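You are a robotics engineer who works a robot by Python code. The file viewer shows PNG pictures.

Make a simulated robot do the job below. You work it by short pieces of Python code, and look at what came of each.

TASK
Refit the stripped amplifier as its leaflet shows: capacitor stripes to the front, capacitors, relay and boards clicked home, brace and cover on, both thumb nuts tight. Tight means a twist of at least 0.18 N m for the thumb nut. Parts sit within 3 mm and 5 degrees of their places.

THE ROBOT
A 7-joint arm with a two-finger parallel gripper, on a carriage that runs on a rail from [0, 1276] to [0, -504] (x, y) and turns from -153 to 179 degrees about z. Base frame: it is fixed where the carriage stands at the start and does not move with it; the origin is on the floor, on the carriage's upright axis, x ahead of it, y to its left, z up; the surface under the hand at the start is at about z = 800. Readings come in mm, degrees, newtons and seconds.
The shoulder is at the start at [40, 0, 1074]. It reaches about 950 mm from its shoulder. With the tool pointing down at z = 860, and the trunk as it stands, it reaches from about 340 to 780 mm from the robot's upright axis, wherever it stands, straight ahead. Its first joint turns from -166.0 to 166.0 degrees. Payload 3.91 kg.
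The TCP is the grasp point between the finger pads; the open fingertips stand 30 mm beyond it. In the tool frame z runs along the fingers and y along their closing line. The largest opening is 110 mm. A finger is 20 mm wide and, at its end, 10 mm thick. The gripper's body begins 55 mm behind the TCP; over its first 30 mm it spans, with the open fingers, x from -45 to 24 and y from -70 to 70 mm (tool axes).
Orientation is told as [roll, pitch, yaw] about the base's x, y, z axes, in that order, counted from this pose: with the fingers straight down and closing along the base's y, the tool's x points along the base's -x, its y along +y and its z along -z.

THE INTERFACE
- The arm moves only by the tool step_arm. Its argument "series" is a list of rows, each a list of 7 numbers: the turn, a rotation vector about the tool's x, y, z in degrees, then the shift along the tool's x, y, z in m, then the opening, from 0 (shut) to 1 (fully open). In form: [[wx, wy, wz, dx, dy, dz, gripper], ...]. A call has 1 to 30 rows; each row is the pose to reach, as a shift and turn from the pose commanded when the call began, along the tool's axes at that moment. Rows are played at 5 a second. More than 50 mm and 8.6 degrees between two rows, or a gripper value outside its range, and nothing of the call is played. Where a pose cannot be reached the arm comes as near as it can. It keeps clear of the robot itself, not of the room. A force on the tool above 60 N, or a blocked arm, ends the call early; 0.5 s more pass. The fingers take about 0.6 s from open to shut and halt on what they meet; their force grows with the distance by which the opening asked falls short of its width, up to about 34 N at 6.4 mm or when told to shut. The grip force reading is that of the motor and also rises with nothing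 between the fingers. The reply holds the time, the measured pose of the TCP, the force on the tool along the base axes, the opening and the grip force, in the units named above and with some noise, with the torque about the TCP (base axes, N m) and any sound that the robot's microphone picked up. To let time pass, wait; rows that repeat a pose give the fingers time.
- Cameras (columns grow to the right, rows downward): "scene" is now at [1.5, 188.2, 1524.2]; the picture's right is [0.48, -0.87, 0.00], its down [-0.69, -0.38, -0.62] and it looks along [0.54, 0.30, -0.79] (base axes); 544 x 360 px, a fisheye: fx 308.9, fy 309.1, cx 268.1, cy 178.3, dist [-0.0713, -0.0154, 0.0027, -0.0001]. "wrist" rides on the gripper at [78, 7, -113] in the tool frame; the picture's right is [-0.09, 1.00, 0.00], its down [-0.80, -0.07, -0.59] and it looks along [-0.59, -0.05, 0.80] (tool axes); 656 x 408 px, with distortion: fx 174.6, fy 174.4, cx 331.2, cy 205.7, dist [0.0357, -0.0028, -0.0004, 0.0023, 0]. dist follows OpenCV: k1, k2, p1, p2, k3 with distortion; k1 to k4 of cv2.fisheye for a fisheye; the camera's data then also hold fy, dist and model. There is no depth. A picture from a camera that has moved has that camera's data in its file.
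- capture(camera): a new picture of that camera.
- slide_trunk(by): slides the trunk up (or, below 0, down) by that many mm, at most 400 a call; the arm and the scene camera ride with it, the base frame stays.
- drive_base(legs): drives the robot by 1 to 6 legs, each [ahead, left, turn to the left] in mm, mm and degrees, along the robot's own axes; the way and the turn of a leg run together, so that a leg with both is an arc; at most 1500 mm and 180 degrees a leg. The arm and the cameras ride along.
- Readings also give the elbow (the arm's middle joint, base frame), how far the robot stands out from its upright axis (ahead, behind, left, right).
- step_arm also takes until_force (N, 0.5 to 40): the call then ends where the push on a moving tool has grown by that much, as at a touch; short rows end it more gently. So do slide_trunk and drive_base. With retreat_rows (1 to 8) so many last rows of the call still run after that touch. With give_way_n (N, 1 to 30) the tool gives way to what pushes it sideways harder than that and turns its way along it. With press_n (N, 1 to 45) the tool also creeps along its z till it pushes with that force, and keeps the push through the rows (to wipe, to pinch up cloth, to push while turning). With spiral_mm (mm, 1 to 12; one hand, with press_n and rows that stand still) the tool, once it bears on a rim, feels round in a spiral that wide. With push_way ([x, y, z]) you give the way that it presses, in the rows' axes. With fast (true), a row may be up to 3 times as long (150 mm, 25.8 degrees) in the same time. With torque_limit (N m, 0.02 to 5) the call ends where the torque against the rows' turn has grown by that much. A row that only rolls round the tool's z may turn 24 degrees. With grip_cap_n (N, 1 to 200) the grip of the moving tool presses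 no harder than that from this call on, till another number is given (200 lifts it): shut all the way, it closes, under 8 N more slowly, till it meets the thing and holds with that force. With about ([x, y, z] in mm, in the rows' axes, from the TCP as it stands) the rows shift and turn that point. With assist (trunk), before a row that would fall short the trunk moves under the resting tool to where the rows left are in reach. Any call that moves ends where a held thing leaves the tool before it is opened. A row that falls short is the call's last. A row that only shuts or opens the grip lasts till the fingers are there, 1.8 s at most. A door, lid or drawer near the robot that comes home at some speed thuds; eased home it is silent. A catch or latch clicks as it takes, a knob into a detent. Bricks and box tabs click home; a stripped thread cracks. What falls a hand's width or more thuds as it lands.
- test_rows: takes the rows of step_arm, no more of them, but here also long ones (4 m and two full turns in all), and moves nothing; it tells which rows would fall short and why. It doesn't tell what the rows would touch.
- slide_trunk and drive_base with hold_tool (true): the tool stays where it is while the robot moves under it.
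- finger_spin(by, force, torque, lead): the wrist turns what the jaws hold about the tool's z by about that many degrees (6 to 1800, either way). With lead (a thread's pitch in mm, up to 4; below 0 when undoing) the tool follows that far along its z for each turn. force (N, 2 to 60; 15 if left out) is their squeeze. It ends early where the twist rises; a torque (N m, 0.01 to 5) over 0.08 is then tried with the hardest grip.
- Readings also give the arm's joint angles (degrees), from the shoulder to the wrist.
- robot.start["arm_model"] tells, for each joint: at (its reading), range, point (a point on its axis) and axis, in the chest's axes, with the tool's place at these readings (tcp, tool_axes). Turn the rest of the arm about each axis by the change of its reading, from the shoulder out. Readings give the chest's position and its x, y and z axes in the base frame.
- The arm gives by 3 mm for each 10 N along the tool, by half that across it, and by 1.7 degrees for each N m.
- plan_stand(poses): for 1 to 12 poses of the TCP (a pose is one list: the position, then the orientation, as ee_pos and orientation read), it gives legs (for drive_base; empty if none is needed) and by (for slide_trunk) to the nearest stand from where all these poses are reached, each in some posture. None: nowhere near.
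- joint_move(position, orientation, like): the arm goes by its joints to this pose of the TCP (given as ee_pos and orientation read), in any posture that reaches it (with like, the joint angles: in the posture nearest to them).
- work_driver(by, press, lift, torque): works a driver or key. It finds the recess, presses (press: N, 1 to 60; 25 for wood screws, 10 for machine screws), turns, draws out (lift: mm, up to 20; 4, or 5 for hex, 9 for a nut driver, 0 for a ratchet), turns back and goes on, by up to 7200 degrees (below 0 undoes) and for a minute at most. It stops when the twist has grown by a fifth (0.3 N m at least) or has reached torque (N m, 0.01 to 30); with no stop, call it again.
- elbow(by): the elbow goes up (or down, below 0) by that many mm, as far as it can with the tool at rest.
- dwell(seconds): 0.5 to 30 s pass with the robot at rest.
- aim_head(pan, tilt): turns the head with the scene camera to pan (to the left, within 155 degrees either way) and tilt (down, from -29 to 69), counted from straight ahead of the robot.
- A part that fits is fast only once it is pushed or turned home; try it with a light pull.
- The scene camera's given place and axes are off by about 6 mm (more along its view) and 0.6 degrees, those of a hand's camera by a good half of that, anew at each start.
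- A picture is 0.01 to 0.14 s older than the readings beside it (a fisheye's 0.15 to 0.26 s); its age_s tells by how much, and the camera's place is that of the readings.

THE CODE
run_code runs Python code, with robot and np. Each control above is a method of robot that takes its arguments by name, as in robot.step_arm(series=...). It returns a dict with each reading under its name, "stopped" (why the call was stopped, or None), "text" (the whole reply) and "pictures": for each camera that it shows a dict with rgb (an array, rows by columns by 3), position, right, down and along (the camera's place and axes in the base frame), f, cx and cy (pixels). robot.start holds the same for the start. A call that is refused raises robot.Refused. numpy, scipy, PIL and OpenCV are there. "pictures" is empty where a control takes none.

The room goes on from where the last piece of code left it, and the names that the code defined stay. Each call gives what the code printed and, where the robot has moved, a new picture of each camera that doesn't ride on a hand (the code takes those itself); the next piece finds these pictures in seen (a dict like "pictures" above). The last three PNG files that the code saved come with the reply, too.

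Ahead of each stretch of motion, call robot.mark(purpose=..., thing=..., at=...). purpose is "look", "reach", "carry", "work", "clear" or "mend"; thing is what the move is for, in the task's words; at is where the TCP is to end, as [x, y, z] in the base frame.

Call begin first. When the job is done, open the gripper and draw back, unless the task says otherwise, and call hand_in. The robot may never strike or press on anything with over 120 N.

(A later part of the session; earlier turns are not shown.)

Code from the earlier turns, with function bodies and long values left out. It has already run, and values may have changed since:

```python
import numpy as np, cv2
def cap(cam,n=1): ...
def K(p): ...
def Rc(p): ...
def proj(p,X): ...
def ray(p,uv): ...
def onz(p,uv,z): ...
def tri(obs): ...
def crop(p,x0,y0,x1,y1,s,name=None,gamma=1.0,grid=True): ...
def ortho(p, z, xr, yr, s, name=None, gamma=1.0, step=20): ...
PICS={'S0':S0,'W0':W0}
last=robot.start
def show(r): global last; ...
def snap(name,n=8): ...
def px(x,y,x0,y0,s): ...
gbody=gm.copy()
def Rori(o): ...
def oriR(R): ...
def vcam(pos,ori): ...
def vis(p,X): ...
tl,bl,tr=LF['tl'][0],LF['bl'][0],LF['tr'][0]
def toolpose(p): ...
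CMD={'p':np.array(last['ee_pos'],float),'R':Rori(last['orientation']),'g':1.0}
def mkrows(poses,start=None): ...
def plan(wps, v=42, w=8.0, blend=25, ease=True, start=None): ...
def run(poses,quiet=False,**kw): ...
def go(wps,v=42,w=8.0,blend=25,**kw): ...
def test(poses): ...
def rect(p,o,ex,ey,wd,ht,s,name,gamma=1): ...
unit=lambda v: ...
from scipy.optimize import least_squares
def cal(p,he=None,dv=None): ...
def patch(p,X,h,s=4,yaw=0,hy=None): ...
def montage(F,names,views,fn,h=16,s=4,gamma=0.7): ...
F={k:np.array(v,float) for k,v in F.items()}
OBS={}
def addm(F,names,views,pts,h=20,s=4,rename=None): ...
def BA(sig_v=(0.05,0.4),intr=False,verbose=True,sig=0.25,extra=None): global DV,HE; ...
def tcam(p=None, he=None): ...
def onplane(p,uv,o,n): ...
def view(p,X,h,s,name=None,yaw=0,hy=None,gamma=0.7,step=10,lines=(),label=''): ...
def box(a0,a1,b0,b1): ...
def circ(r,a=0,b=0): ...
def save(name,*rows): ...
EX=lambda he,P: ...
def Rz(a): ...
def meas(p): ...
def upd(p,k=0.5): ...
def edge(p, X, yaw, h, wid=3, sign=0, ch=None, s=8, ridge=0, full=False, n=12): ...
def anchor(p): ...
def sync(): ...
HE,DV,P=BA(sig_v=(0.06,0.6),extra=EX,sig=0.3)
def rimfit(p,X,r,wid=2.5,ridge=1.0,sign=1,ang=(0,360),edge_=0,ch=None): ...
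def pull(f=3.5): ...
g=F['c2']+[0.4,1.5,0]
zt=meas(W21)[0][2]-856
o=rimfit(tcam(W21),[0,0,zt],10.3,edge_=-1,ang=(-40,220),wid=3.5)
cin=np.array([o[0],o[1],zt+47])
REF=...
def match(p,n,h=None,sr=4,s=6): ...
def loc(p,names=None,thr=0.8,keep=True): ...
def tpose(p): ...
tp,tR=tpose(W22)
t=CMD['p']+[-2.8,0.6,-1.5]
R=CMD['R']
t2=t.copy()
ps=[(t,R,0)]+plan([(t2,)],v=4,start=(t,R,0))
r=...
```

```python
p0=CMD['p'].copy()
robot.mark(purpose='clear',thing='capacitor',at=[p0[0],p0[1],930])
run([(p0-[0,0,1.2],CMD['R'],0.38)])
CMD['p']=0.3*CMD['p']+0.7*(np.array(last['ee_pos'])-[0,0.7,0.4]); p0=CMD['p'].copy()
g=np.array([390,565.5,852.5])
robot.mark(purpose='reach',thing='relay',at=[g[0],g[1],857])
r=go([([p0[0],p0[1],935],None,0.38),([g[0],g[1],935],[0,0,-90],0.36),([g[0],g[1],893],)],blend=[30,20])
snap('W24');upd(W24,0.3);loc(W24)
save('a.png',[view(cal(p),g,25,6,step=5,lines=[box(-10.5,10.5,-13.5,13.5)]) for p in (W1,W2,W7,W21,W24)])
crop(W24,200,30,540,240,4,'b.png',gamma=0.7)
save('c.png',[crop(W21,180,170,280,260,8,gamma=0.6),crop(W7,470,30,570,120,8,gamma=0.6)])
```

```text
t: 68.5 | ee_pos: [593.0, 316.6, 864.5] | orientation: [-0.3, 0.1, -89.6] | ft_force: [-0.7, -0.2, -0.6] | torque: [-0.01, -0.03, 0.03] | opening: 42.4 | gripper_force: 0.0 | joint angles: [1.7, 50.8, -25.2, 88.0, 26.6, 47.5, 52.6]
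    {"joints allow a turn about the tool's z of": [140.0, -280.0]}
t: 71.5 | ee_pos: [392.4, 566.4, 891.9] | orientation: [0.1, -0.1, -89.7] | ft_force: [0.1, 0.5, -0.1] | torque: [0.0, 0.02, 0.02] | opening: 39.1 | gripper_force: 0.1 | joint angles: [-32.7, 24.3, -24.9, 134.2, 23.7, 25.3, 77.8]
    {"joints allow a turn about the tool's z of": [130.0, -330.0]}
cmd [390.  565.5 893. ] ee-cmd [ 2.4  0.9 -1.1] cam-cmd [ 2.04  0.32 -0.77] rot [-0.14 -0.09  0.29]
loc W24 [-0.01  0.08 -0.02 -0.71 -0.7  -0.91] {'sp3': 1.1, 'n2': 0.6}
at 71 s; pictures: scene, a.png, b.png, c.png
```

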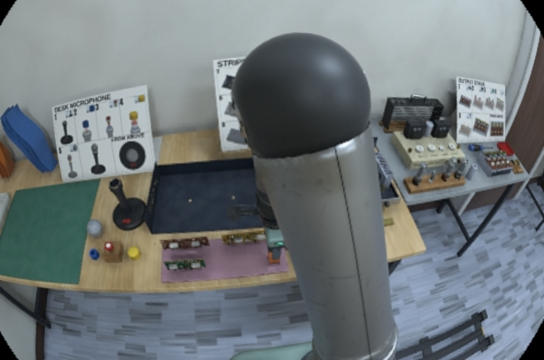

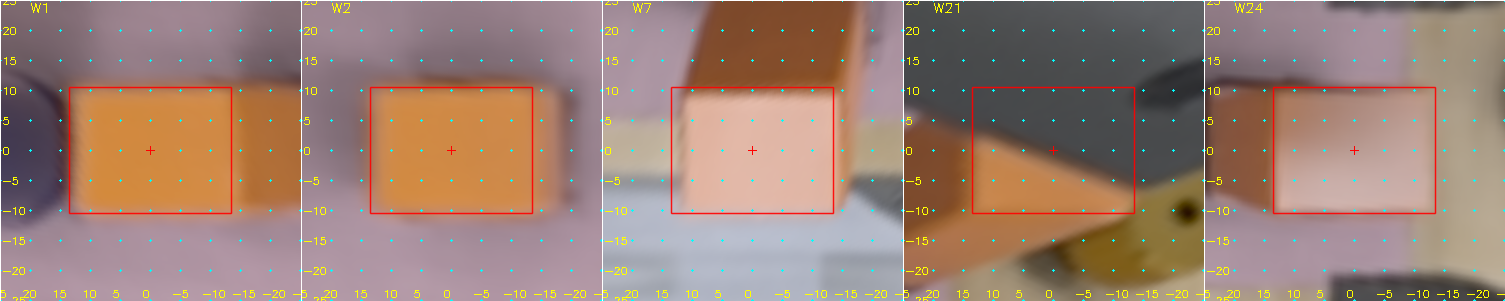

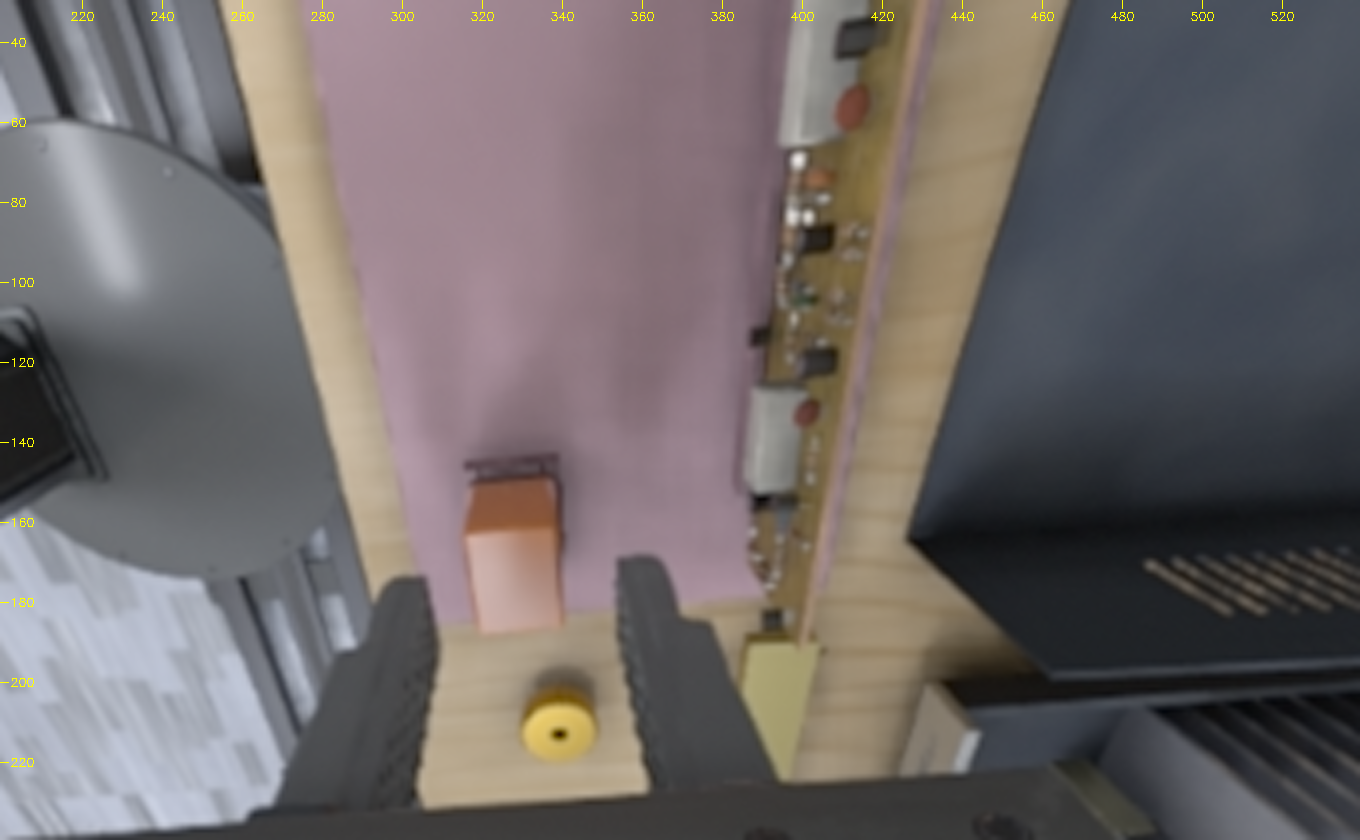

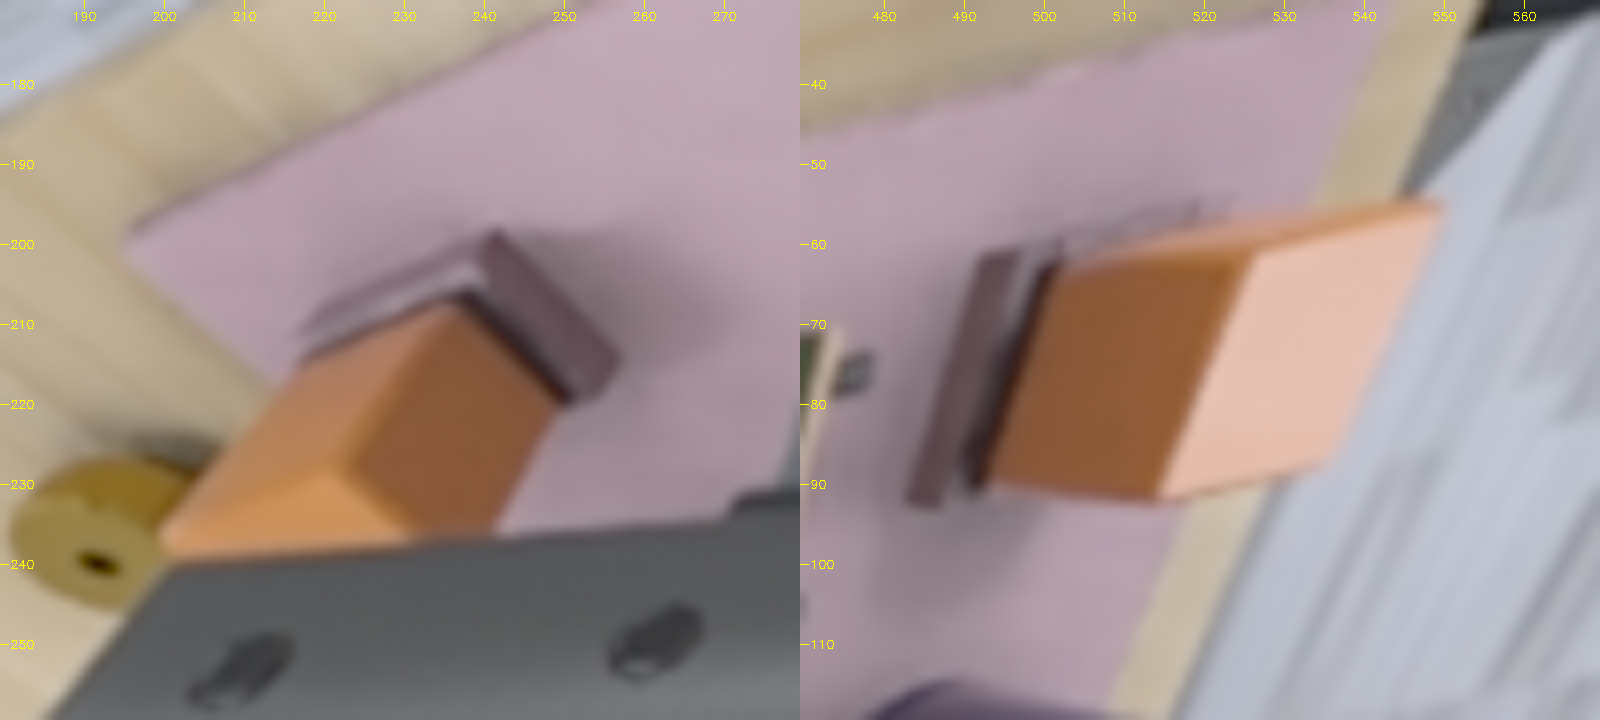

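```python
def anc(p,k=0.7): CMD['p']=CMD['p']+k*(tpose(p)[0]-CMD['p'])
anc(W24)
g=np.array([390,565.4,856.5])
robot.mark(purpose='reach',thing='relay',at=g.tolist())
ps=plan([(g,[0,0,-90.1],0.32)],v=20); ps+=[(ps[-1][0],ps[-1][1],0.0)]
r=run(ps)
snap('W25');upd(W25,0.3);loc(W25)
zt=tpose(W25)[0][2]-852.5; print(zt,tpose(W25)[0])
rin=tpose(W25)[1].T@(np.array([390,565.4,852.5])-tpose(W25)[0]); rin[1]=0.7; print(rin)
if abs(r['opening']-21)<2.5:
    R=Rori([0,0,-89.6]); t=F['rs']-R@rin; t[2]=825+44+zt+6
    robot.mark(purpose='carry',thing='relay',at=[t[0],t[1],864])
    p0=CMD['p'].copy()
    ps=plan([(p0+[0,0,14],)],v=7,ease=False)
    ps+=plan([([p0[0],p0[1],945],),([t[0],t[1],945],R),(t,R)],v=36,w=7,blend=[30,28],start=ps[-1])
    r=run(ps)
    snap('W26');upd(W26,0.0);loc(W26)
    save('a.png',[view(tcam(q),[0,0,zt],25,10,step=5,yaw=180,lines=[box(-13.5,13.5,-10.5,10.5)]) for q in (W25,W26)]+[view(cal(W26),F['rs'],25,10,step=5,lines=[box(-12.5,12.5,-15.5,15.5)])])
    crop(W26,160,30,500,240,4,'b.png',gamma=0.7)
    tp,tR=tpose(W26); print(tp,oriR(tR),tp+tR@(rin+[0,0,44])-F['rs'])
```

```text
t: 72.7 | ee_pos: [390.7, 566.3, 857.5] | orientation: [0.1, -0.1, -90.2] | ft_force: [-0.2, 0.0, -0.1] | torque: [0.01, 0.02, -0.03] | opening: 20.7 | gripper_force: 34.0 | joint angles: [-28.2, 29.2, -19.8, 134.5, 28.6, 20.0, 73.8]
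    {"joints allow a turn about the tool's z of": [130.0, -340.0]}
cmd [390.  565.4 856.5] ee-cmd [0.7 0.9 1. ] cam-cmd [-0.02  0.22  1.14] rot [-0.1  -0.09 -0.15]
no marks
5.137428196278279 [389.98 565.62 857.64]
[-0.21  0.7   5.14]
t: 76.7 | ee_pos: [595.6, 265.7, 880.1] | orientation: [-0.2, 0.2, -89.6] | ft_force: [0.2, 1.0, 0.0] | torque: [-0.05, 0.0, 0.0] | opening: 20.7 | gripper_force: 34.2 | joint angles: [6.7, 51.7, -25.8, 83.0, 25.9, 51.5, 49.3]
    {"joints allow a turn about the tool's z of": [140.0, -270.0]}
cmd [595.97 266.02 880.14] ee-cmd [-0.37 -0.32 -0.04] cam-cmd [ 0.25  0.51 -0.77] rot [ 0.19  0.2  -0.05]
loc W26 [-0.06  0.01  0.02 -0.82 -0.71 -0.34] {'p4': 0.4, 'ky': 0.2, 'sp2': 0.2, 'n1': 0.3, 'bh2': 0.4}
[595.41 265.69 879.12] [ -0.2    0.12 -89.68] [-0.74 -0.22  4.91]
at 77 s; pictures: scene, a.png, b.png
```

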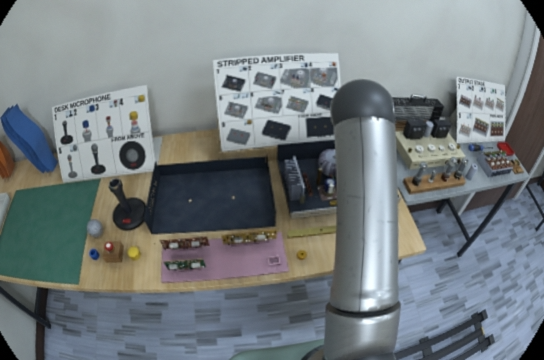

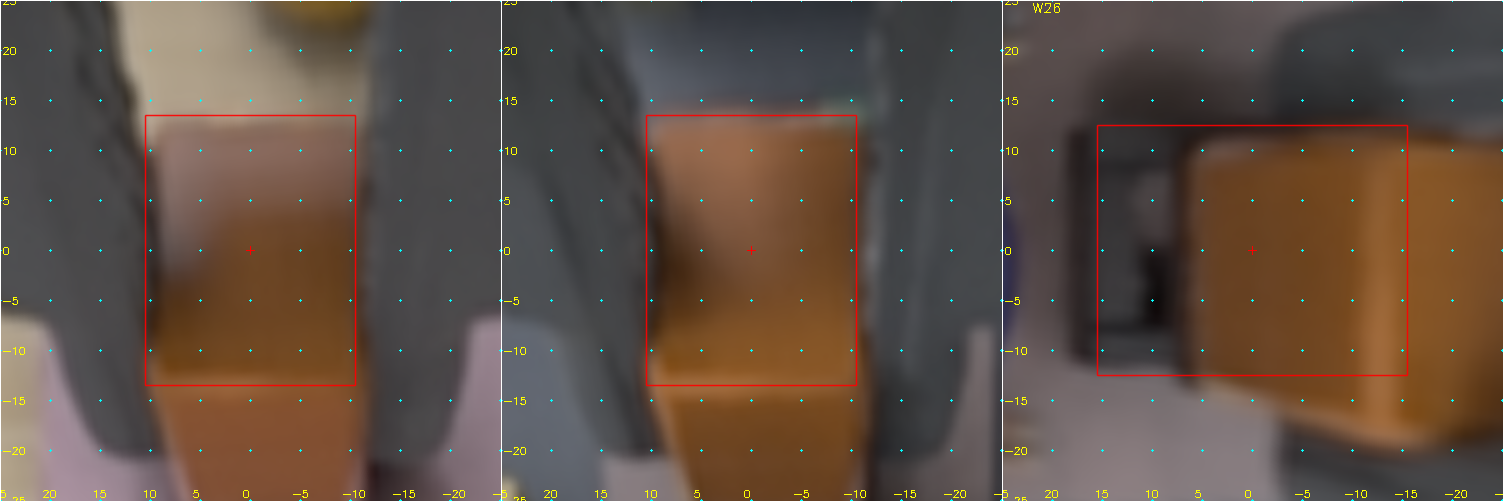

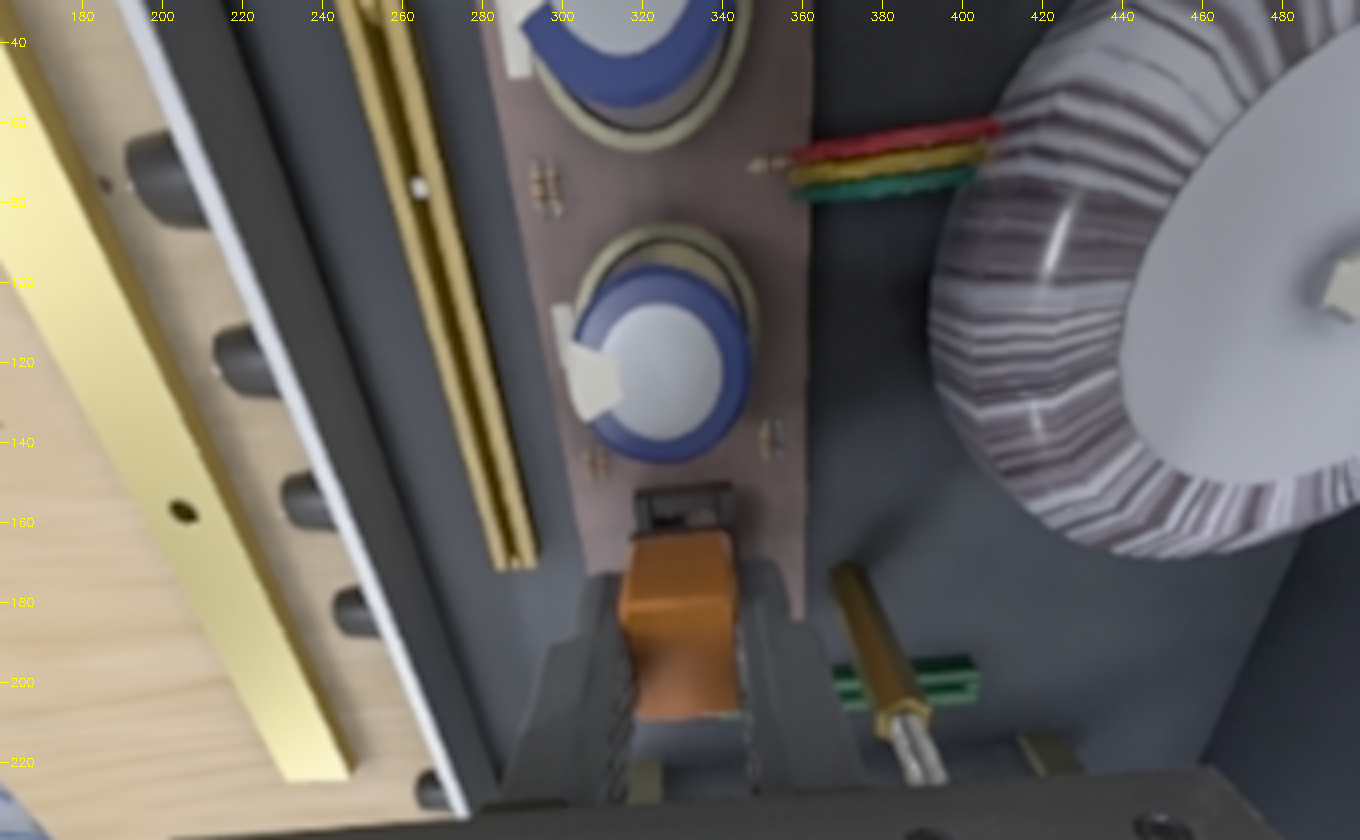

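```python
t=CMD['p']+[0.9,-0.3,-2]; R=CMD['R']; t2=t.copy(); t2[2]=860
robot.mark(purpose='work',thing='relay',at=[t[0],t[1],865])
ps=[(t,R,0)]+plan([(t2,)],v=4,start=(t,R,0))
r=run(ps,until_force=25)
if r.get('heard') and not r['stopped']: r=pull(4)
snap('W27');loc(W27);print(tpose(W27)[0])
save('a.png',[view(tcam(q),[0,0,zt],25,10,step=5,yaw=180,lines=[box(-13.5,13.5,-10.5,10.5)]) for q in (W26,W27)])
crop(W27,160,30,500,240,4,'b.png',gamma=0.7)
```

```text
t: 78.5 | ee_pos: [596.2, 265.6, 866.0] | orientation: [0.1, 0.1, -89.7] | ft_force: [0.1, 2.6, 11.1] | torque: [0.01, -0.05, 0.02] | opening: 20.7 | gripper_force: 33.9 | joint angles: [7.1, 53.1, -25.1, 82.8, 26.4, 50.0, 49.0]
    {"joints allow a turn about the tool's z of": [140.0, -270.0], 'heard': 'snap'}
t: 79.2 | ee_pos: [596.2, 265.6, 866.0] | orientation: [0.1, 0.0, -89.7] | ft_force: [2.3, 0.2, -0.3] | torque: [-0.03, -0.12, -0.03] | opening: 20.7 | gripper_force: 34.1 | joint angles: [7.0, 52.9, -25.2, 83.1, 26.4, 49.9, 49.1]
    {'mean force': [1.83, 0.21, -0.12], "joints allow a turn about the tool's z of": [140.0, -270.0]}
loc W27 [-0.   -0.05  0.05  0.81 -0.15 -0.26] {'ky': 0.1, 'n1': 0.1, 'bh2': 0.3}
[596.41 265.83 865.26]
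at 79 s; pictures: scene, a.png, b.png
```

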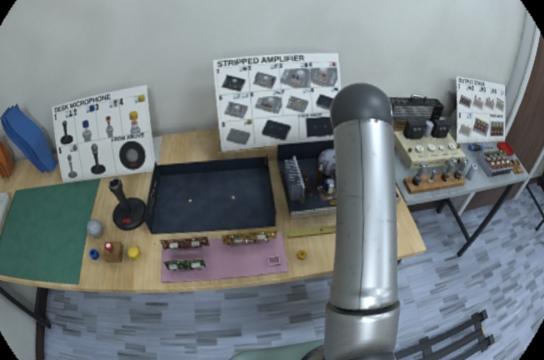

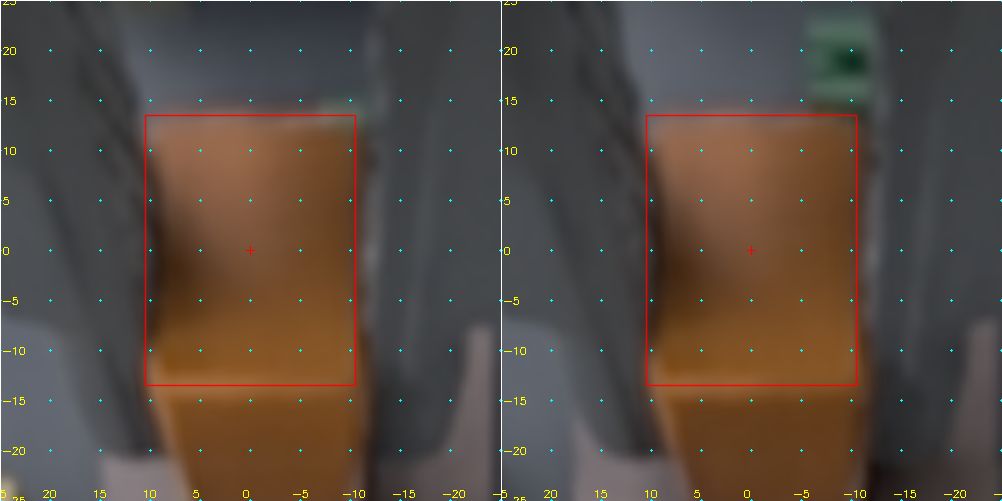

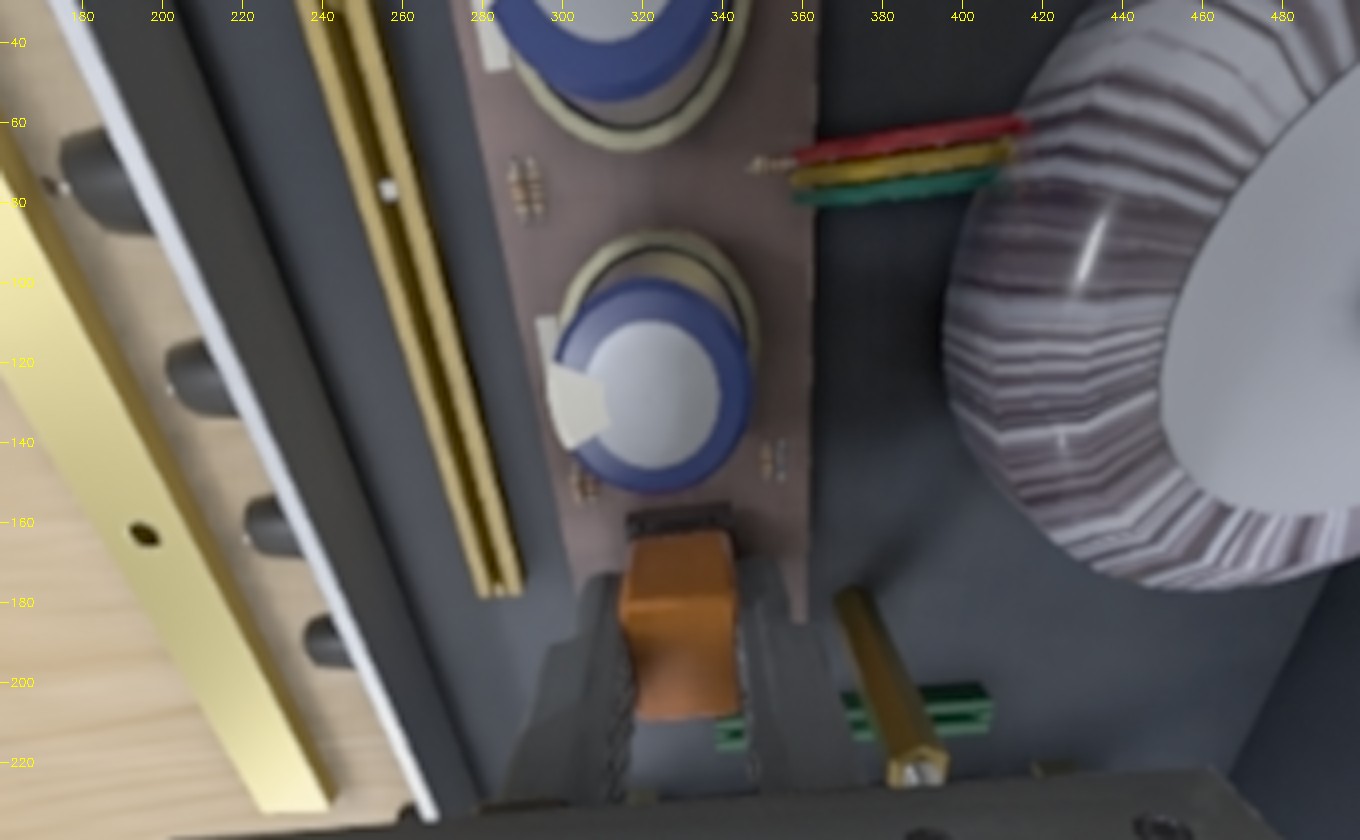

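```python
crop(W20,370,60,590,230,7,'a.png',gamma=0.7)
crop(W2,350,10,630,130,5,'b.png',gamma=0.7)
save('c.png',[crop(W7,400,55,500,230,6,gamma=0.6),rect(W12,tl+unit(bl-tl)*100,unit(tr-tl),unit(bl-tl),130,131.25,8,None,0.8)])
```

```text
at 79 s; pictures: a.png, b.png, c.png
```

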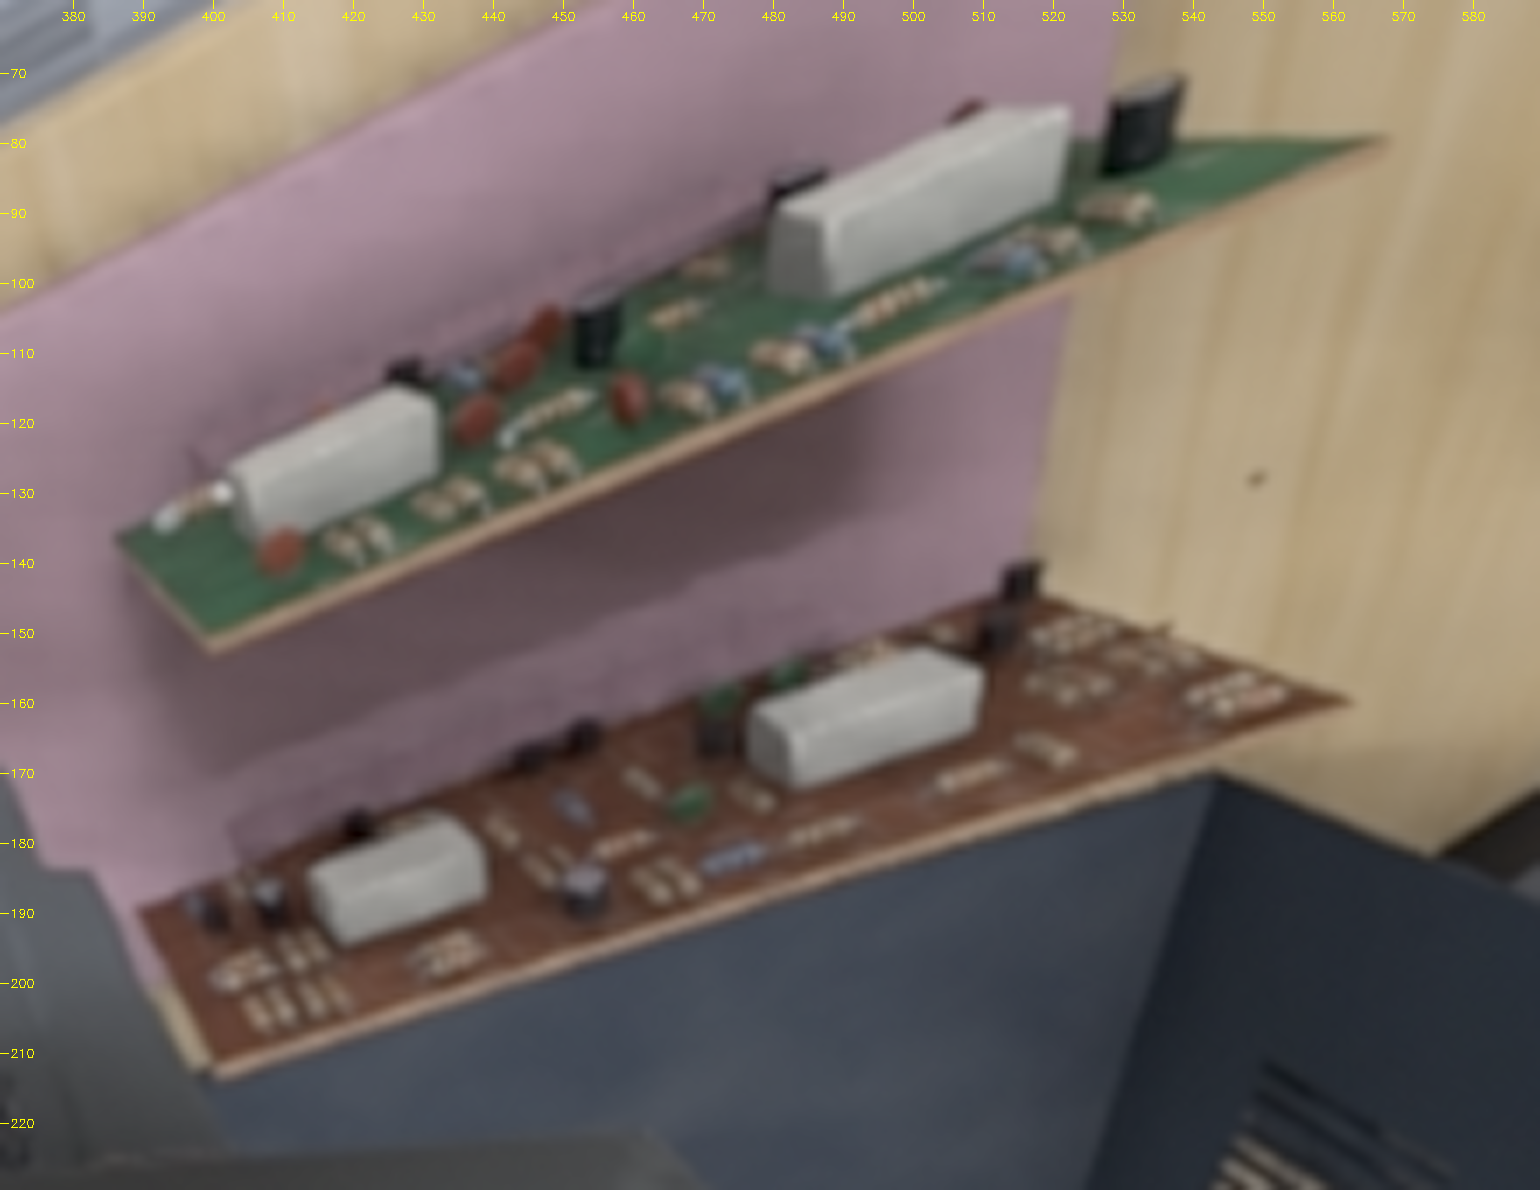

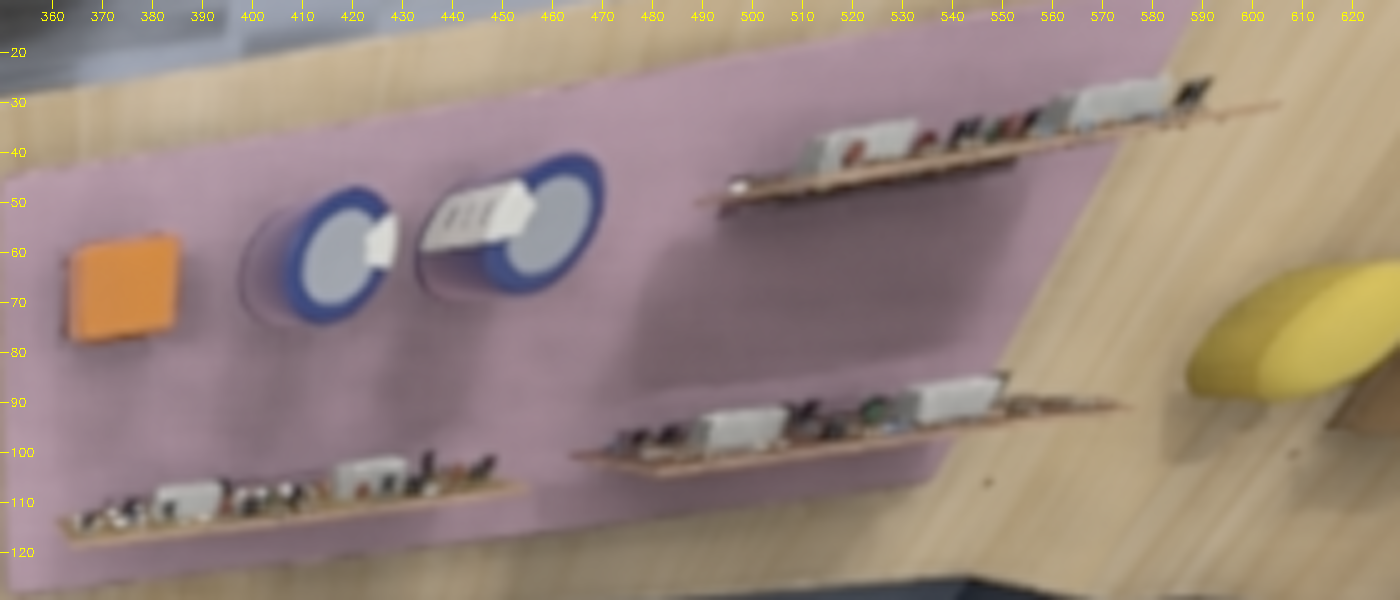

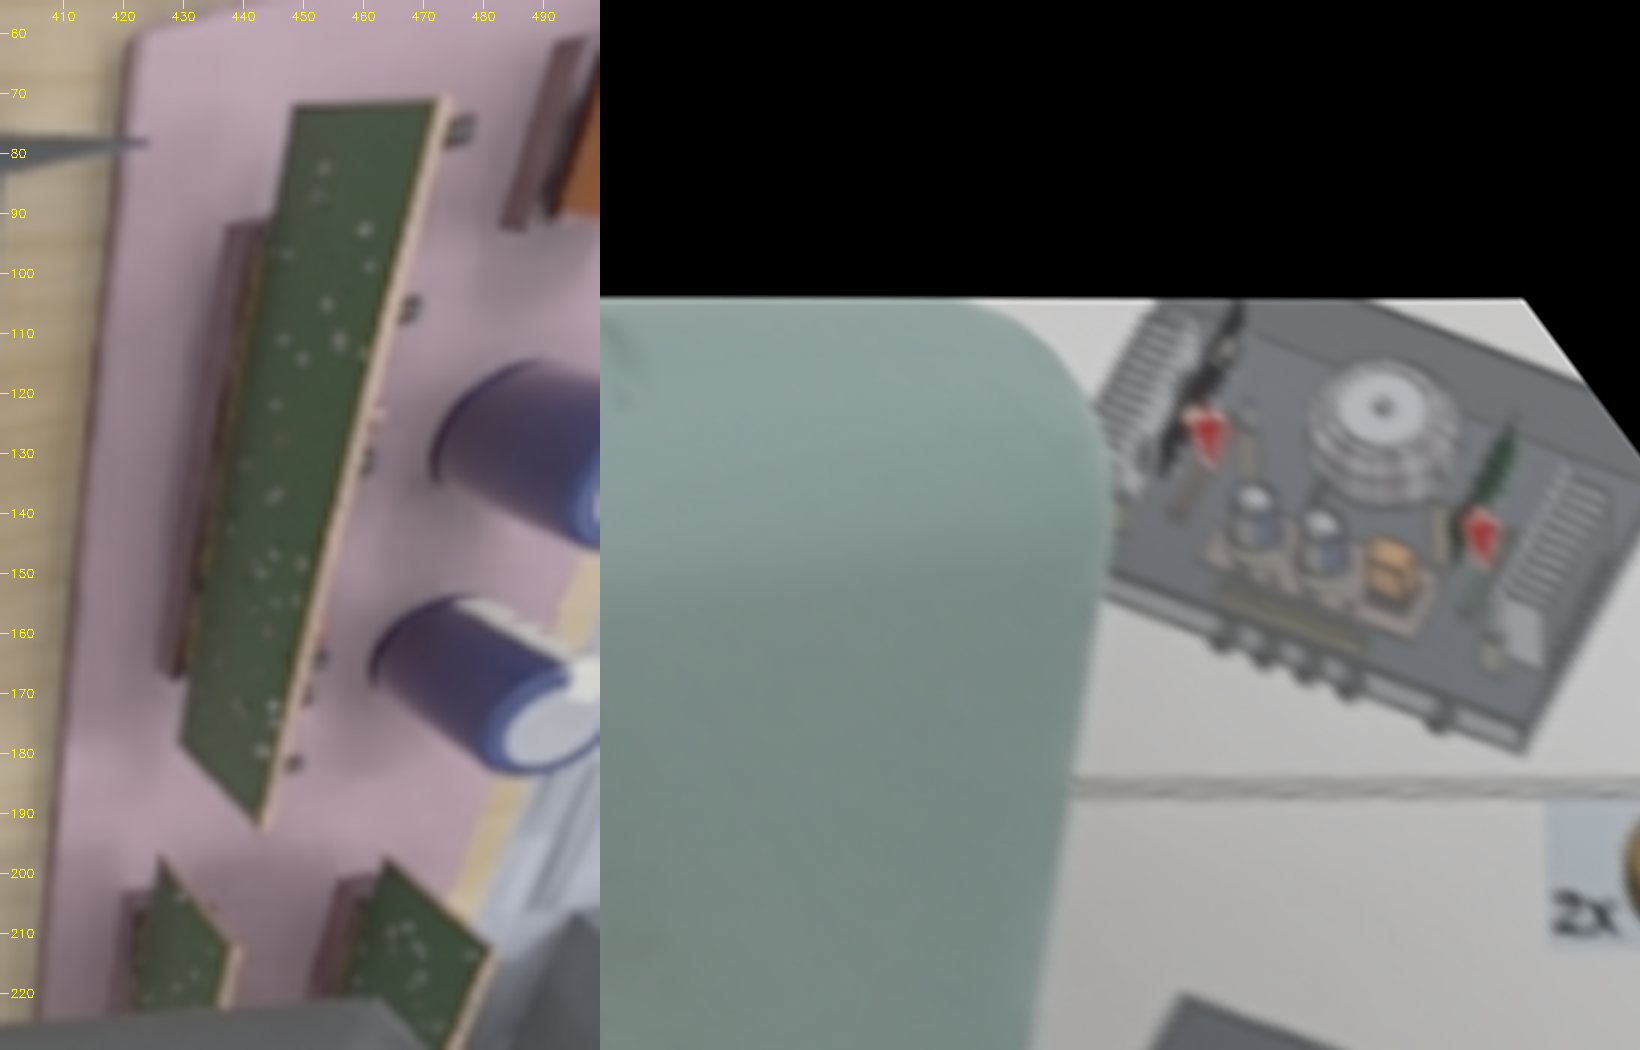

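```python
for q in (W7,W20,W21,W16,W17,W5,W8,W12): loc(q,keep=False,thr=0.85)
a=lambda x,y:(cal(W20),px(x,y,370,60,7)); b=lambda x,y:(cal(W2),px(x,y,350,10,5)); c=lambda x,y:(cal(W7),px(x,y,400,55,6))
d=lambda x,y:(cal(W17),px(x,y,160,30,4)); e=lambda x,y:(cal(W24),px(x,y,200,30,4))
B={}
for n,o in {'g_top_r':[a(211,648),c(492,948)],'g_top_l':[a(1390,140),b(1281,104)],'g_bot_r':[a(115,541),b(696,203),c(386,857)],
 'b_top_r':[a(214,1073),b(653,474),c(237,948)],'b_top_l':[a(1356,703),b(1130,407)],'b_bot_r':[a(137,911),b(570,455),c(161,856)],
 'y_top_r':[c(445,96),b(72,543),e(803,645)],'y_top_l':[c(264,830),b(530,485),d(1270,308)],'y_bot_r':[c(293,103),b(57,524)]}.items():
    X,er=tri(o); B[n]=X; print(n,X,er)
rows=[]
for x0,y0,y1,views in ((389.5,880,730,(W20,W21)),(455.5,880,730,(W20,W13))):
    rows.append([rect(cal(q),np.array([x0,y0,865.]),np.array([0,-1.,0]),np.array([0,0,-1.]),150,62,5,None,0.6) for q in views])
rows.append([rect(cal(q),np.array([457,710,865.]),np.array([0,-1.,0]),np.array([0,0,-1.]),170,62,4.4,None,0.6) for q in (W7,W8)])
rows.append([rect(cal(q),np.array([455.5,710,865.]),np.array([0,-1.,0]),np.array([0,0,-1.]),170,62,4.4,None,0.6) for q in (W17,W25)])
save('a.png',*rows)
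save('b.png',[view(cal(q),[640,419.7,820],56,9,yaw=0.4,hy=12,step=5) for q in (W3,W10,W18,W19,W14)]+[view(cal(q),[640,216.7,820],56,9,yaw=0.4,hy=12,step=5) for q in (W14,W15)])
```

```text
loc W7 [ 0.03 -0.05 -0.01  0.57  0.44 -0.22] {'sp3': 0.1}
loc W20 [ 0.08  0.03  0.05 -0.07 -0.37 -0.24] {'n2': 0.4, 'n1': 0.2, 'bh2': 0.4}
loc W21 [ 0.06  0.    0.08  0.14  0.34 -0.39] {'n1': 0.4, 'bh2': 0.6}
no marks
no marks
loc W5 [ 0.    0.09 -0.   -0.7   0.3   0.79] {'sp3': 0.1, 'n2': 0.1}
no marks
no marks
g_top_r [389.21 743.49 863.62] [array([-1.3, -0.2]), array([-0.3,  0.6])]
g_top_l [388.76 849.71 862.8 ] [array([-1.9,  0.2]), array([ 0.9, -0. ])]
g_bot_r [389.58 743.7  818.59] [array([-0.8, -0. ]), array([ 0.5, -0.1]), array([-0.3,  0.1])]
b_top_r [454.5  730.29 864.07] [array([-1.2, -0.1]), array([ 0.8, -0.2]), array([-0.4,  0.2])]
b_top_l [453.86 861.21 863.44] [array([-3. , -0.1]), array([1.5, 0. ])]
b_bot_r [454.36 731.41 818.23] [array([-0.9, -0.2]), array([0.5, 0.1]), array([-0.2,  0.2])]
y_top_r [454.69 548.13 862.52] [array([-0.9,  1.1]), array([-0.1,  0.1]), array([-0.7,  0.7])]
y_top_l [454.12 693.44 863.51] [array([-0.4,  0.8]), array([0.2, 0.5]), array([-5.1,  2.7])]
y_bot_r [455.91 548.26 819.47] [array([-0.1,  0.7]), array([-0.4,  0.1])]
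at 79 s; pictures: a.png, b.png
```

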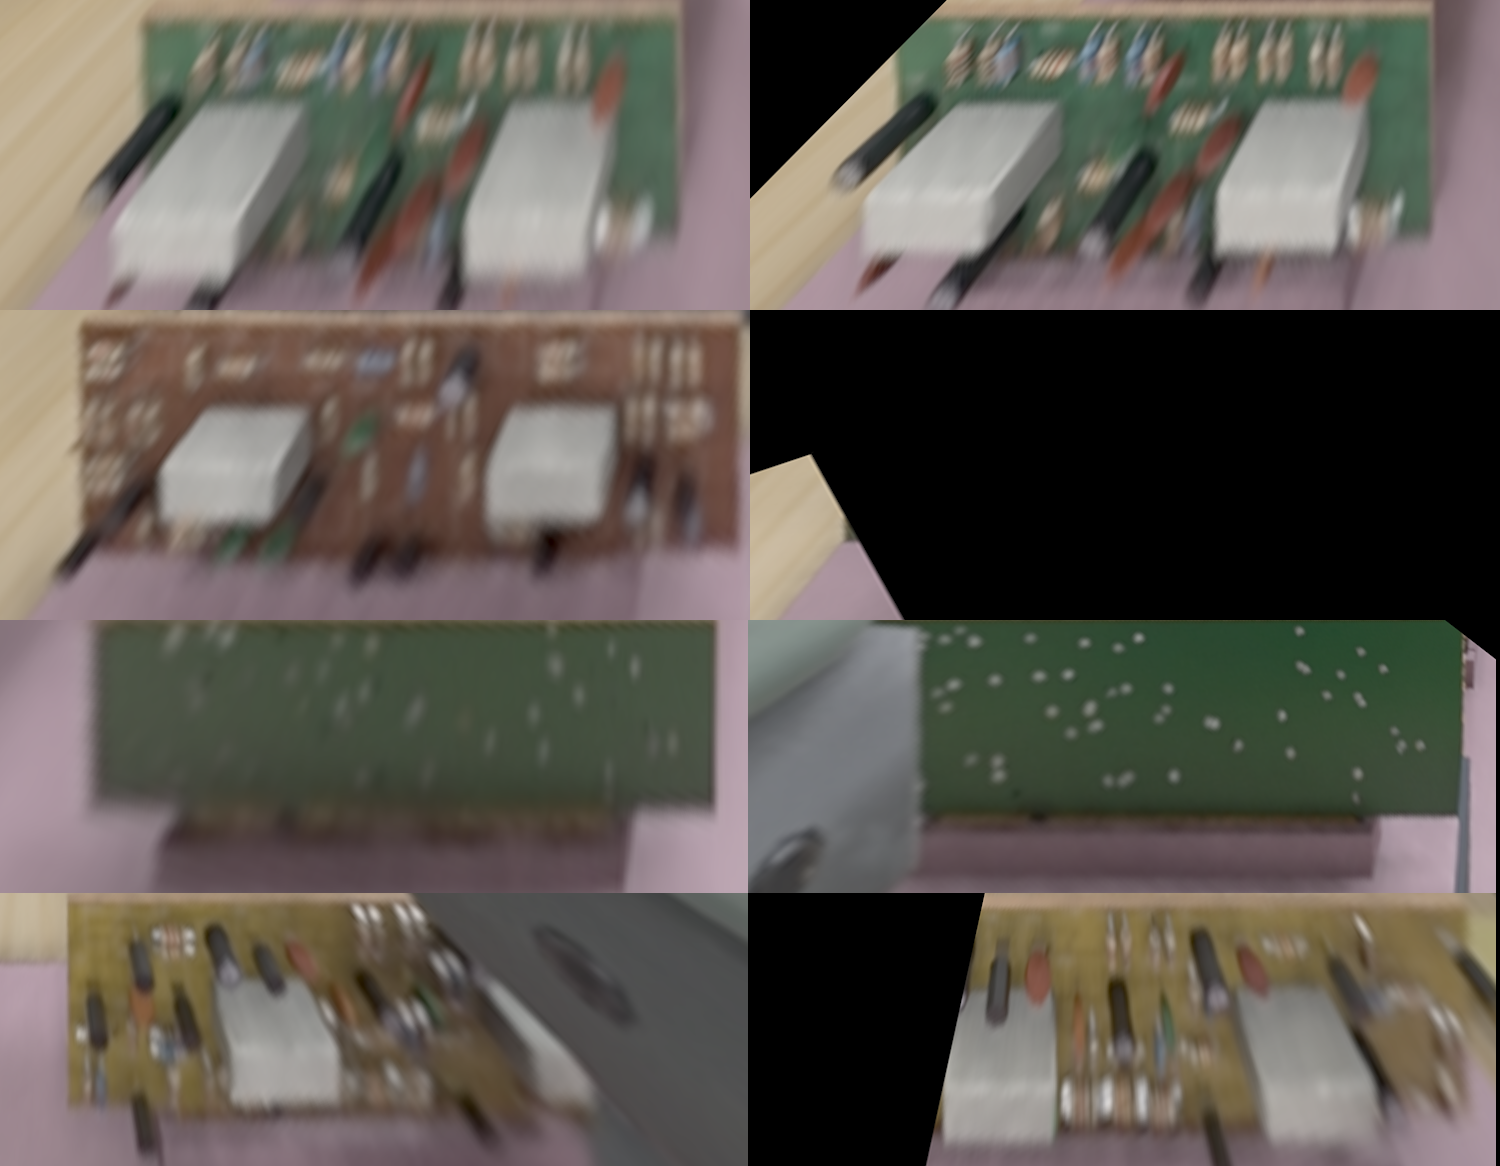

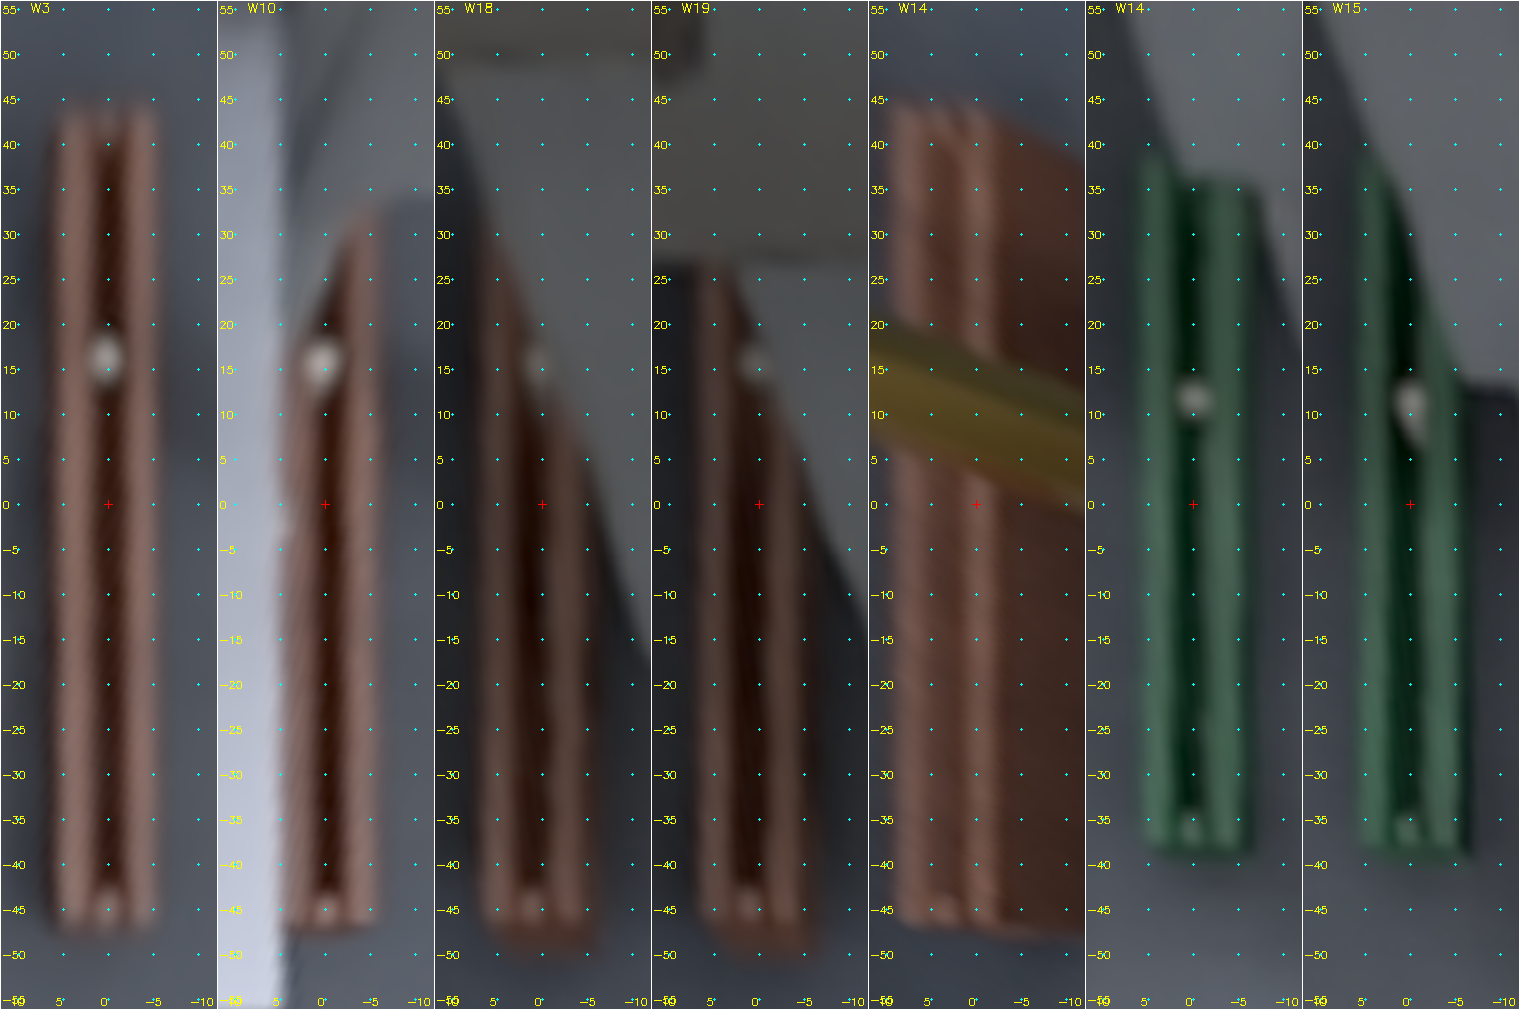

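```python
z0=last['ee_pos'][2]
r=pull(4)
def pull(f=3.5):
    fz=last['ft_force'][2]
    t=CMD['p']+[0,0,(fz+f)*0.38+1.6]
    return run([(t,CMD['R'],CMD['g'])]*3)
def resync(k=0.7): CMD['p']=(1-k)*CMD['p']+k*(np.array(last['ee_pos'])-[0,0.6,0.5])
if r['mean force'][2]<-1.8 and r['ee_pos'][2]-z0<0.9:
    p0=CMD['p'].copy()
    robot.mark(purpose='clear',thing='relay',at=[p0[0],p0[1],930])
    run([(p0-[0,0,1.5],CMD['R'],0.30)]); resync(); p0=CMD['p'].copy()
    g=np.array([455,797,863.5])
    robot.mark(purpose='reach',thing='brown board',at=[g[0],g[1],875])
    r=go([([p0[0],p0[1],945],None,0.30),([g[0],g[1],945],[0,0,-90],0.28),([g[0],g[1],905],)],blend=[30,20])
    snap('W28');upd(W28,0.0)
    save('a.png',[view(cal(W28),g,75,7,yaw=-90,hy=25,step=5,lines=[box(-66,66,-.8,.8)])])
    crop(W28,160,20,560,240,4,'b.png',gamma=0.7)
```

```text
t: 79.9 | ee_pos: [596.2, 265.6, 866.0] | orientation: [0.1, 0.0, -89.7] | ft_force: [3.3, -0.7, -4.7] | torque: [-0.05, -0.15, 0.0] | opening: 20.7 | gripper_force: 34.1 | joint angles: [7.0, 52.9, -25.2, 83.1, 26.4, 49.9, 49.0]
    {'mean force': [3.49, -0.25, -4.5], "joints allow a turn about the tool's z of": [140.0, -270.0]}
t: 80.6 | ee_pos: [595.0, 267.3, 866.3] | orientation: [0.1, 0.0, -89.7] | ft_force: [0.3, -0.5, 0.2] | torque: [-0.01, 0.01, 0.02] | opening: 32.9 | gripper_force: 0.0 | joint angles: [7.0, 52.7, -25.2, 83.3, 26.4, 49.8, 49.0]
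    {"joints allow a turn about the tool's z of": [140.0, -270.0]}
t: 84.6 | ee_pos: [459.0, 797.9, 906.3] | orientation: [0.0, -0.3, -90.1] | ft_force: [-0.2, 0.4, 0.4] | torque: [-0.04, 0.01, 0.0] | opening: 32.9 | gripper_force: 0.1 | joint angles: [-55.6, 38.2, -26.4, 104.5, 23.6, 42.9, 106.6]
    {"joints allow a turn about the tool's z of": [90.0, -350.0]}
cmd [455. 797. 905.] ee-cmd [4.  0.9 1.3] cam-cmd [2.49 0.84 1.37] rot [-0.25 -0.01 -0.18]
at 85 s; pictures: scene, a.png, b.png
```

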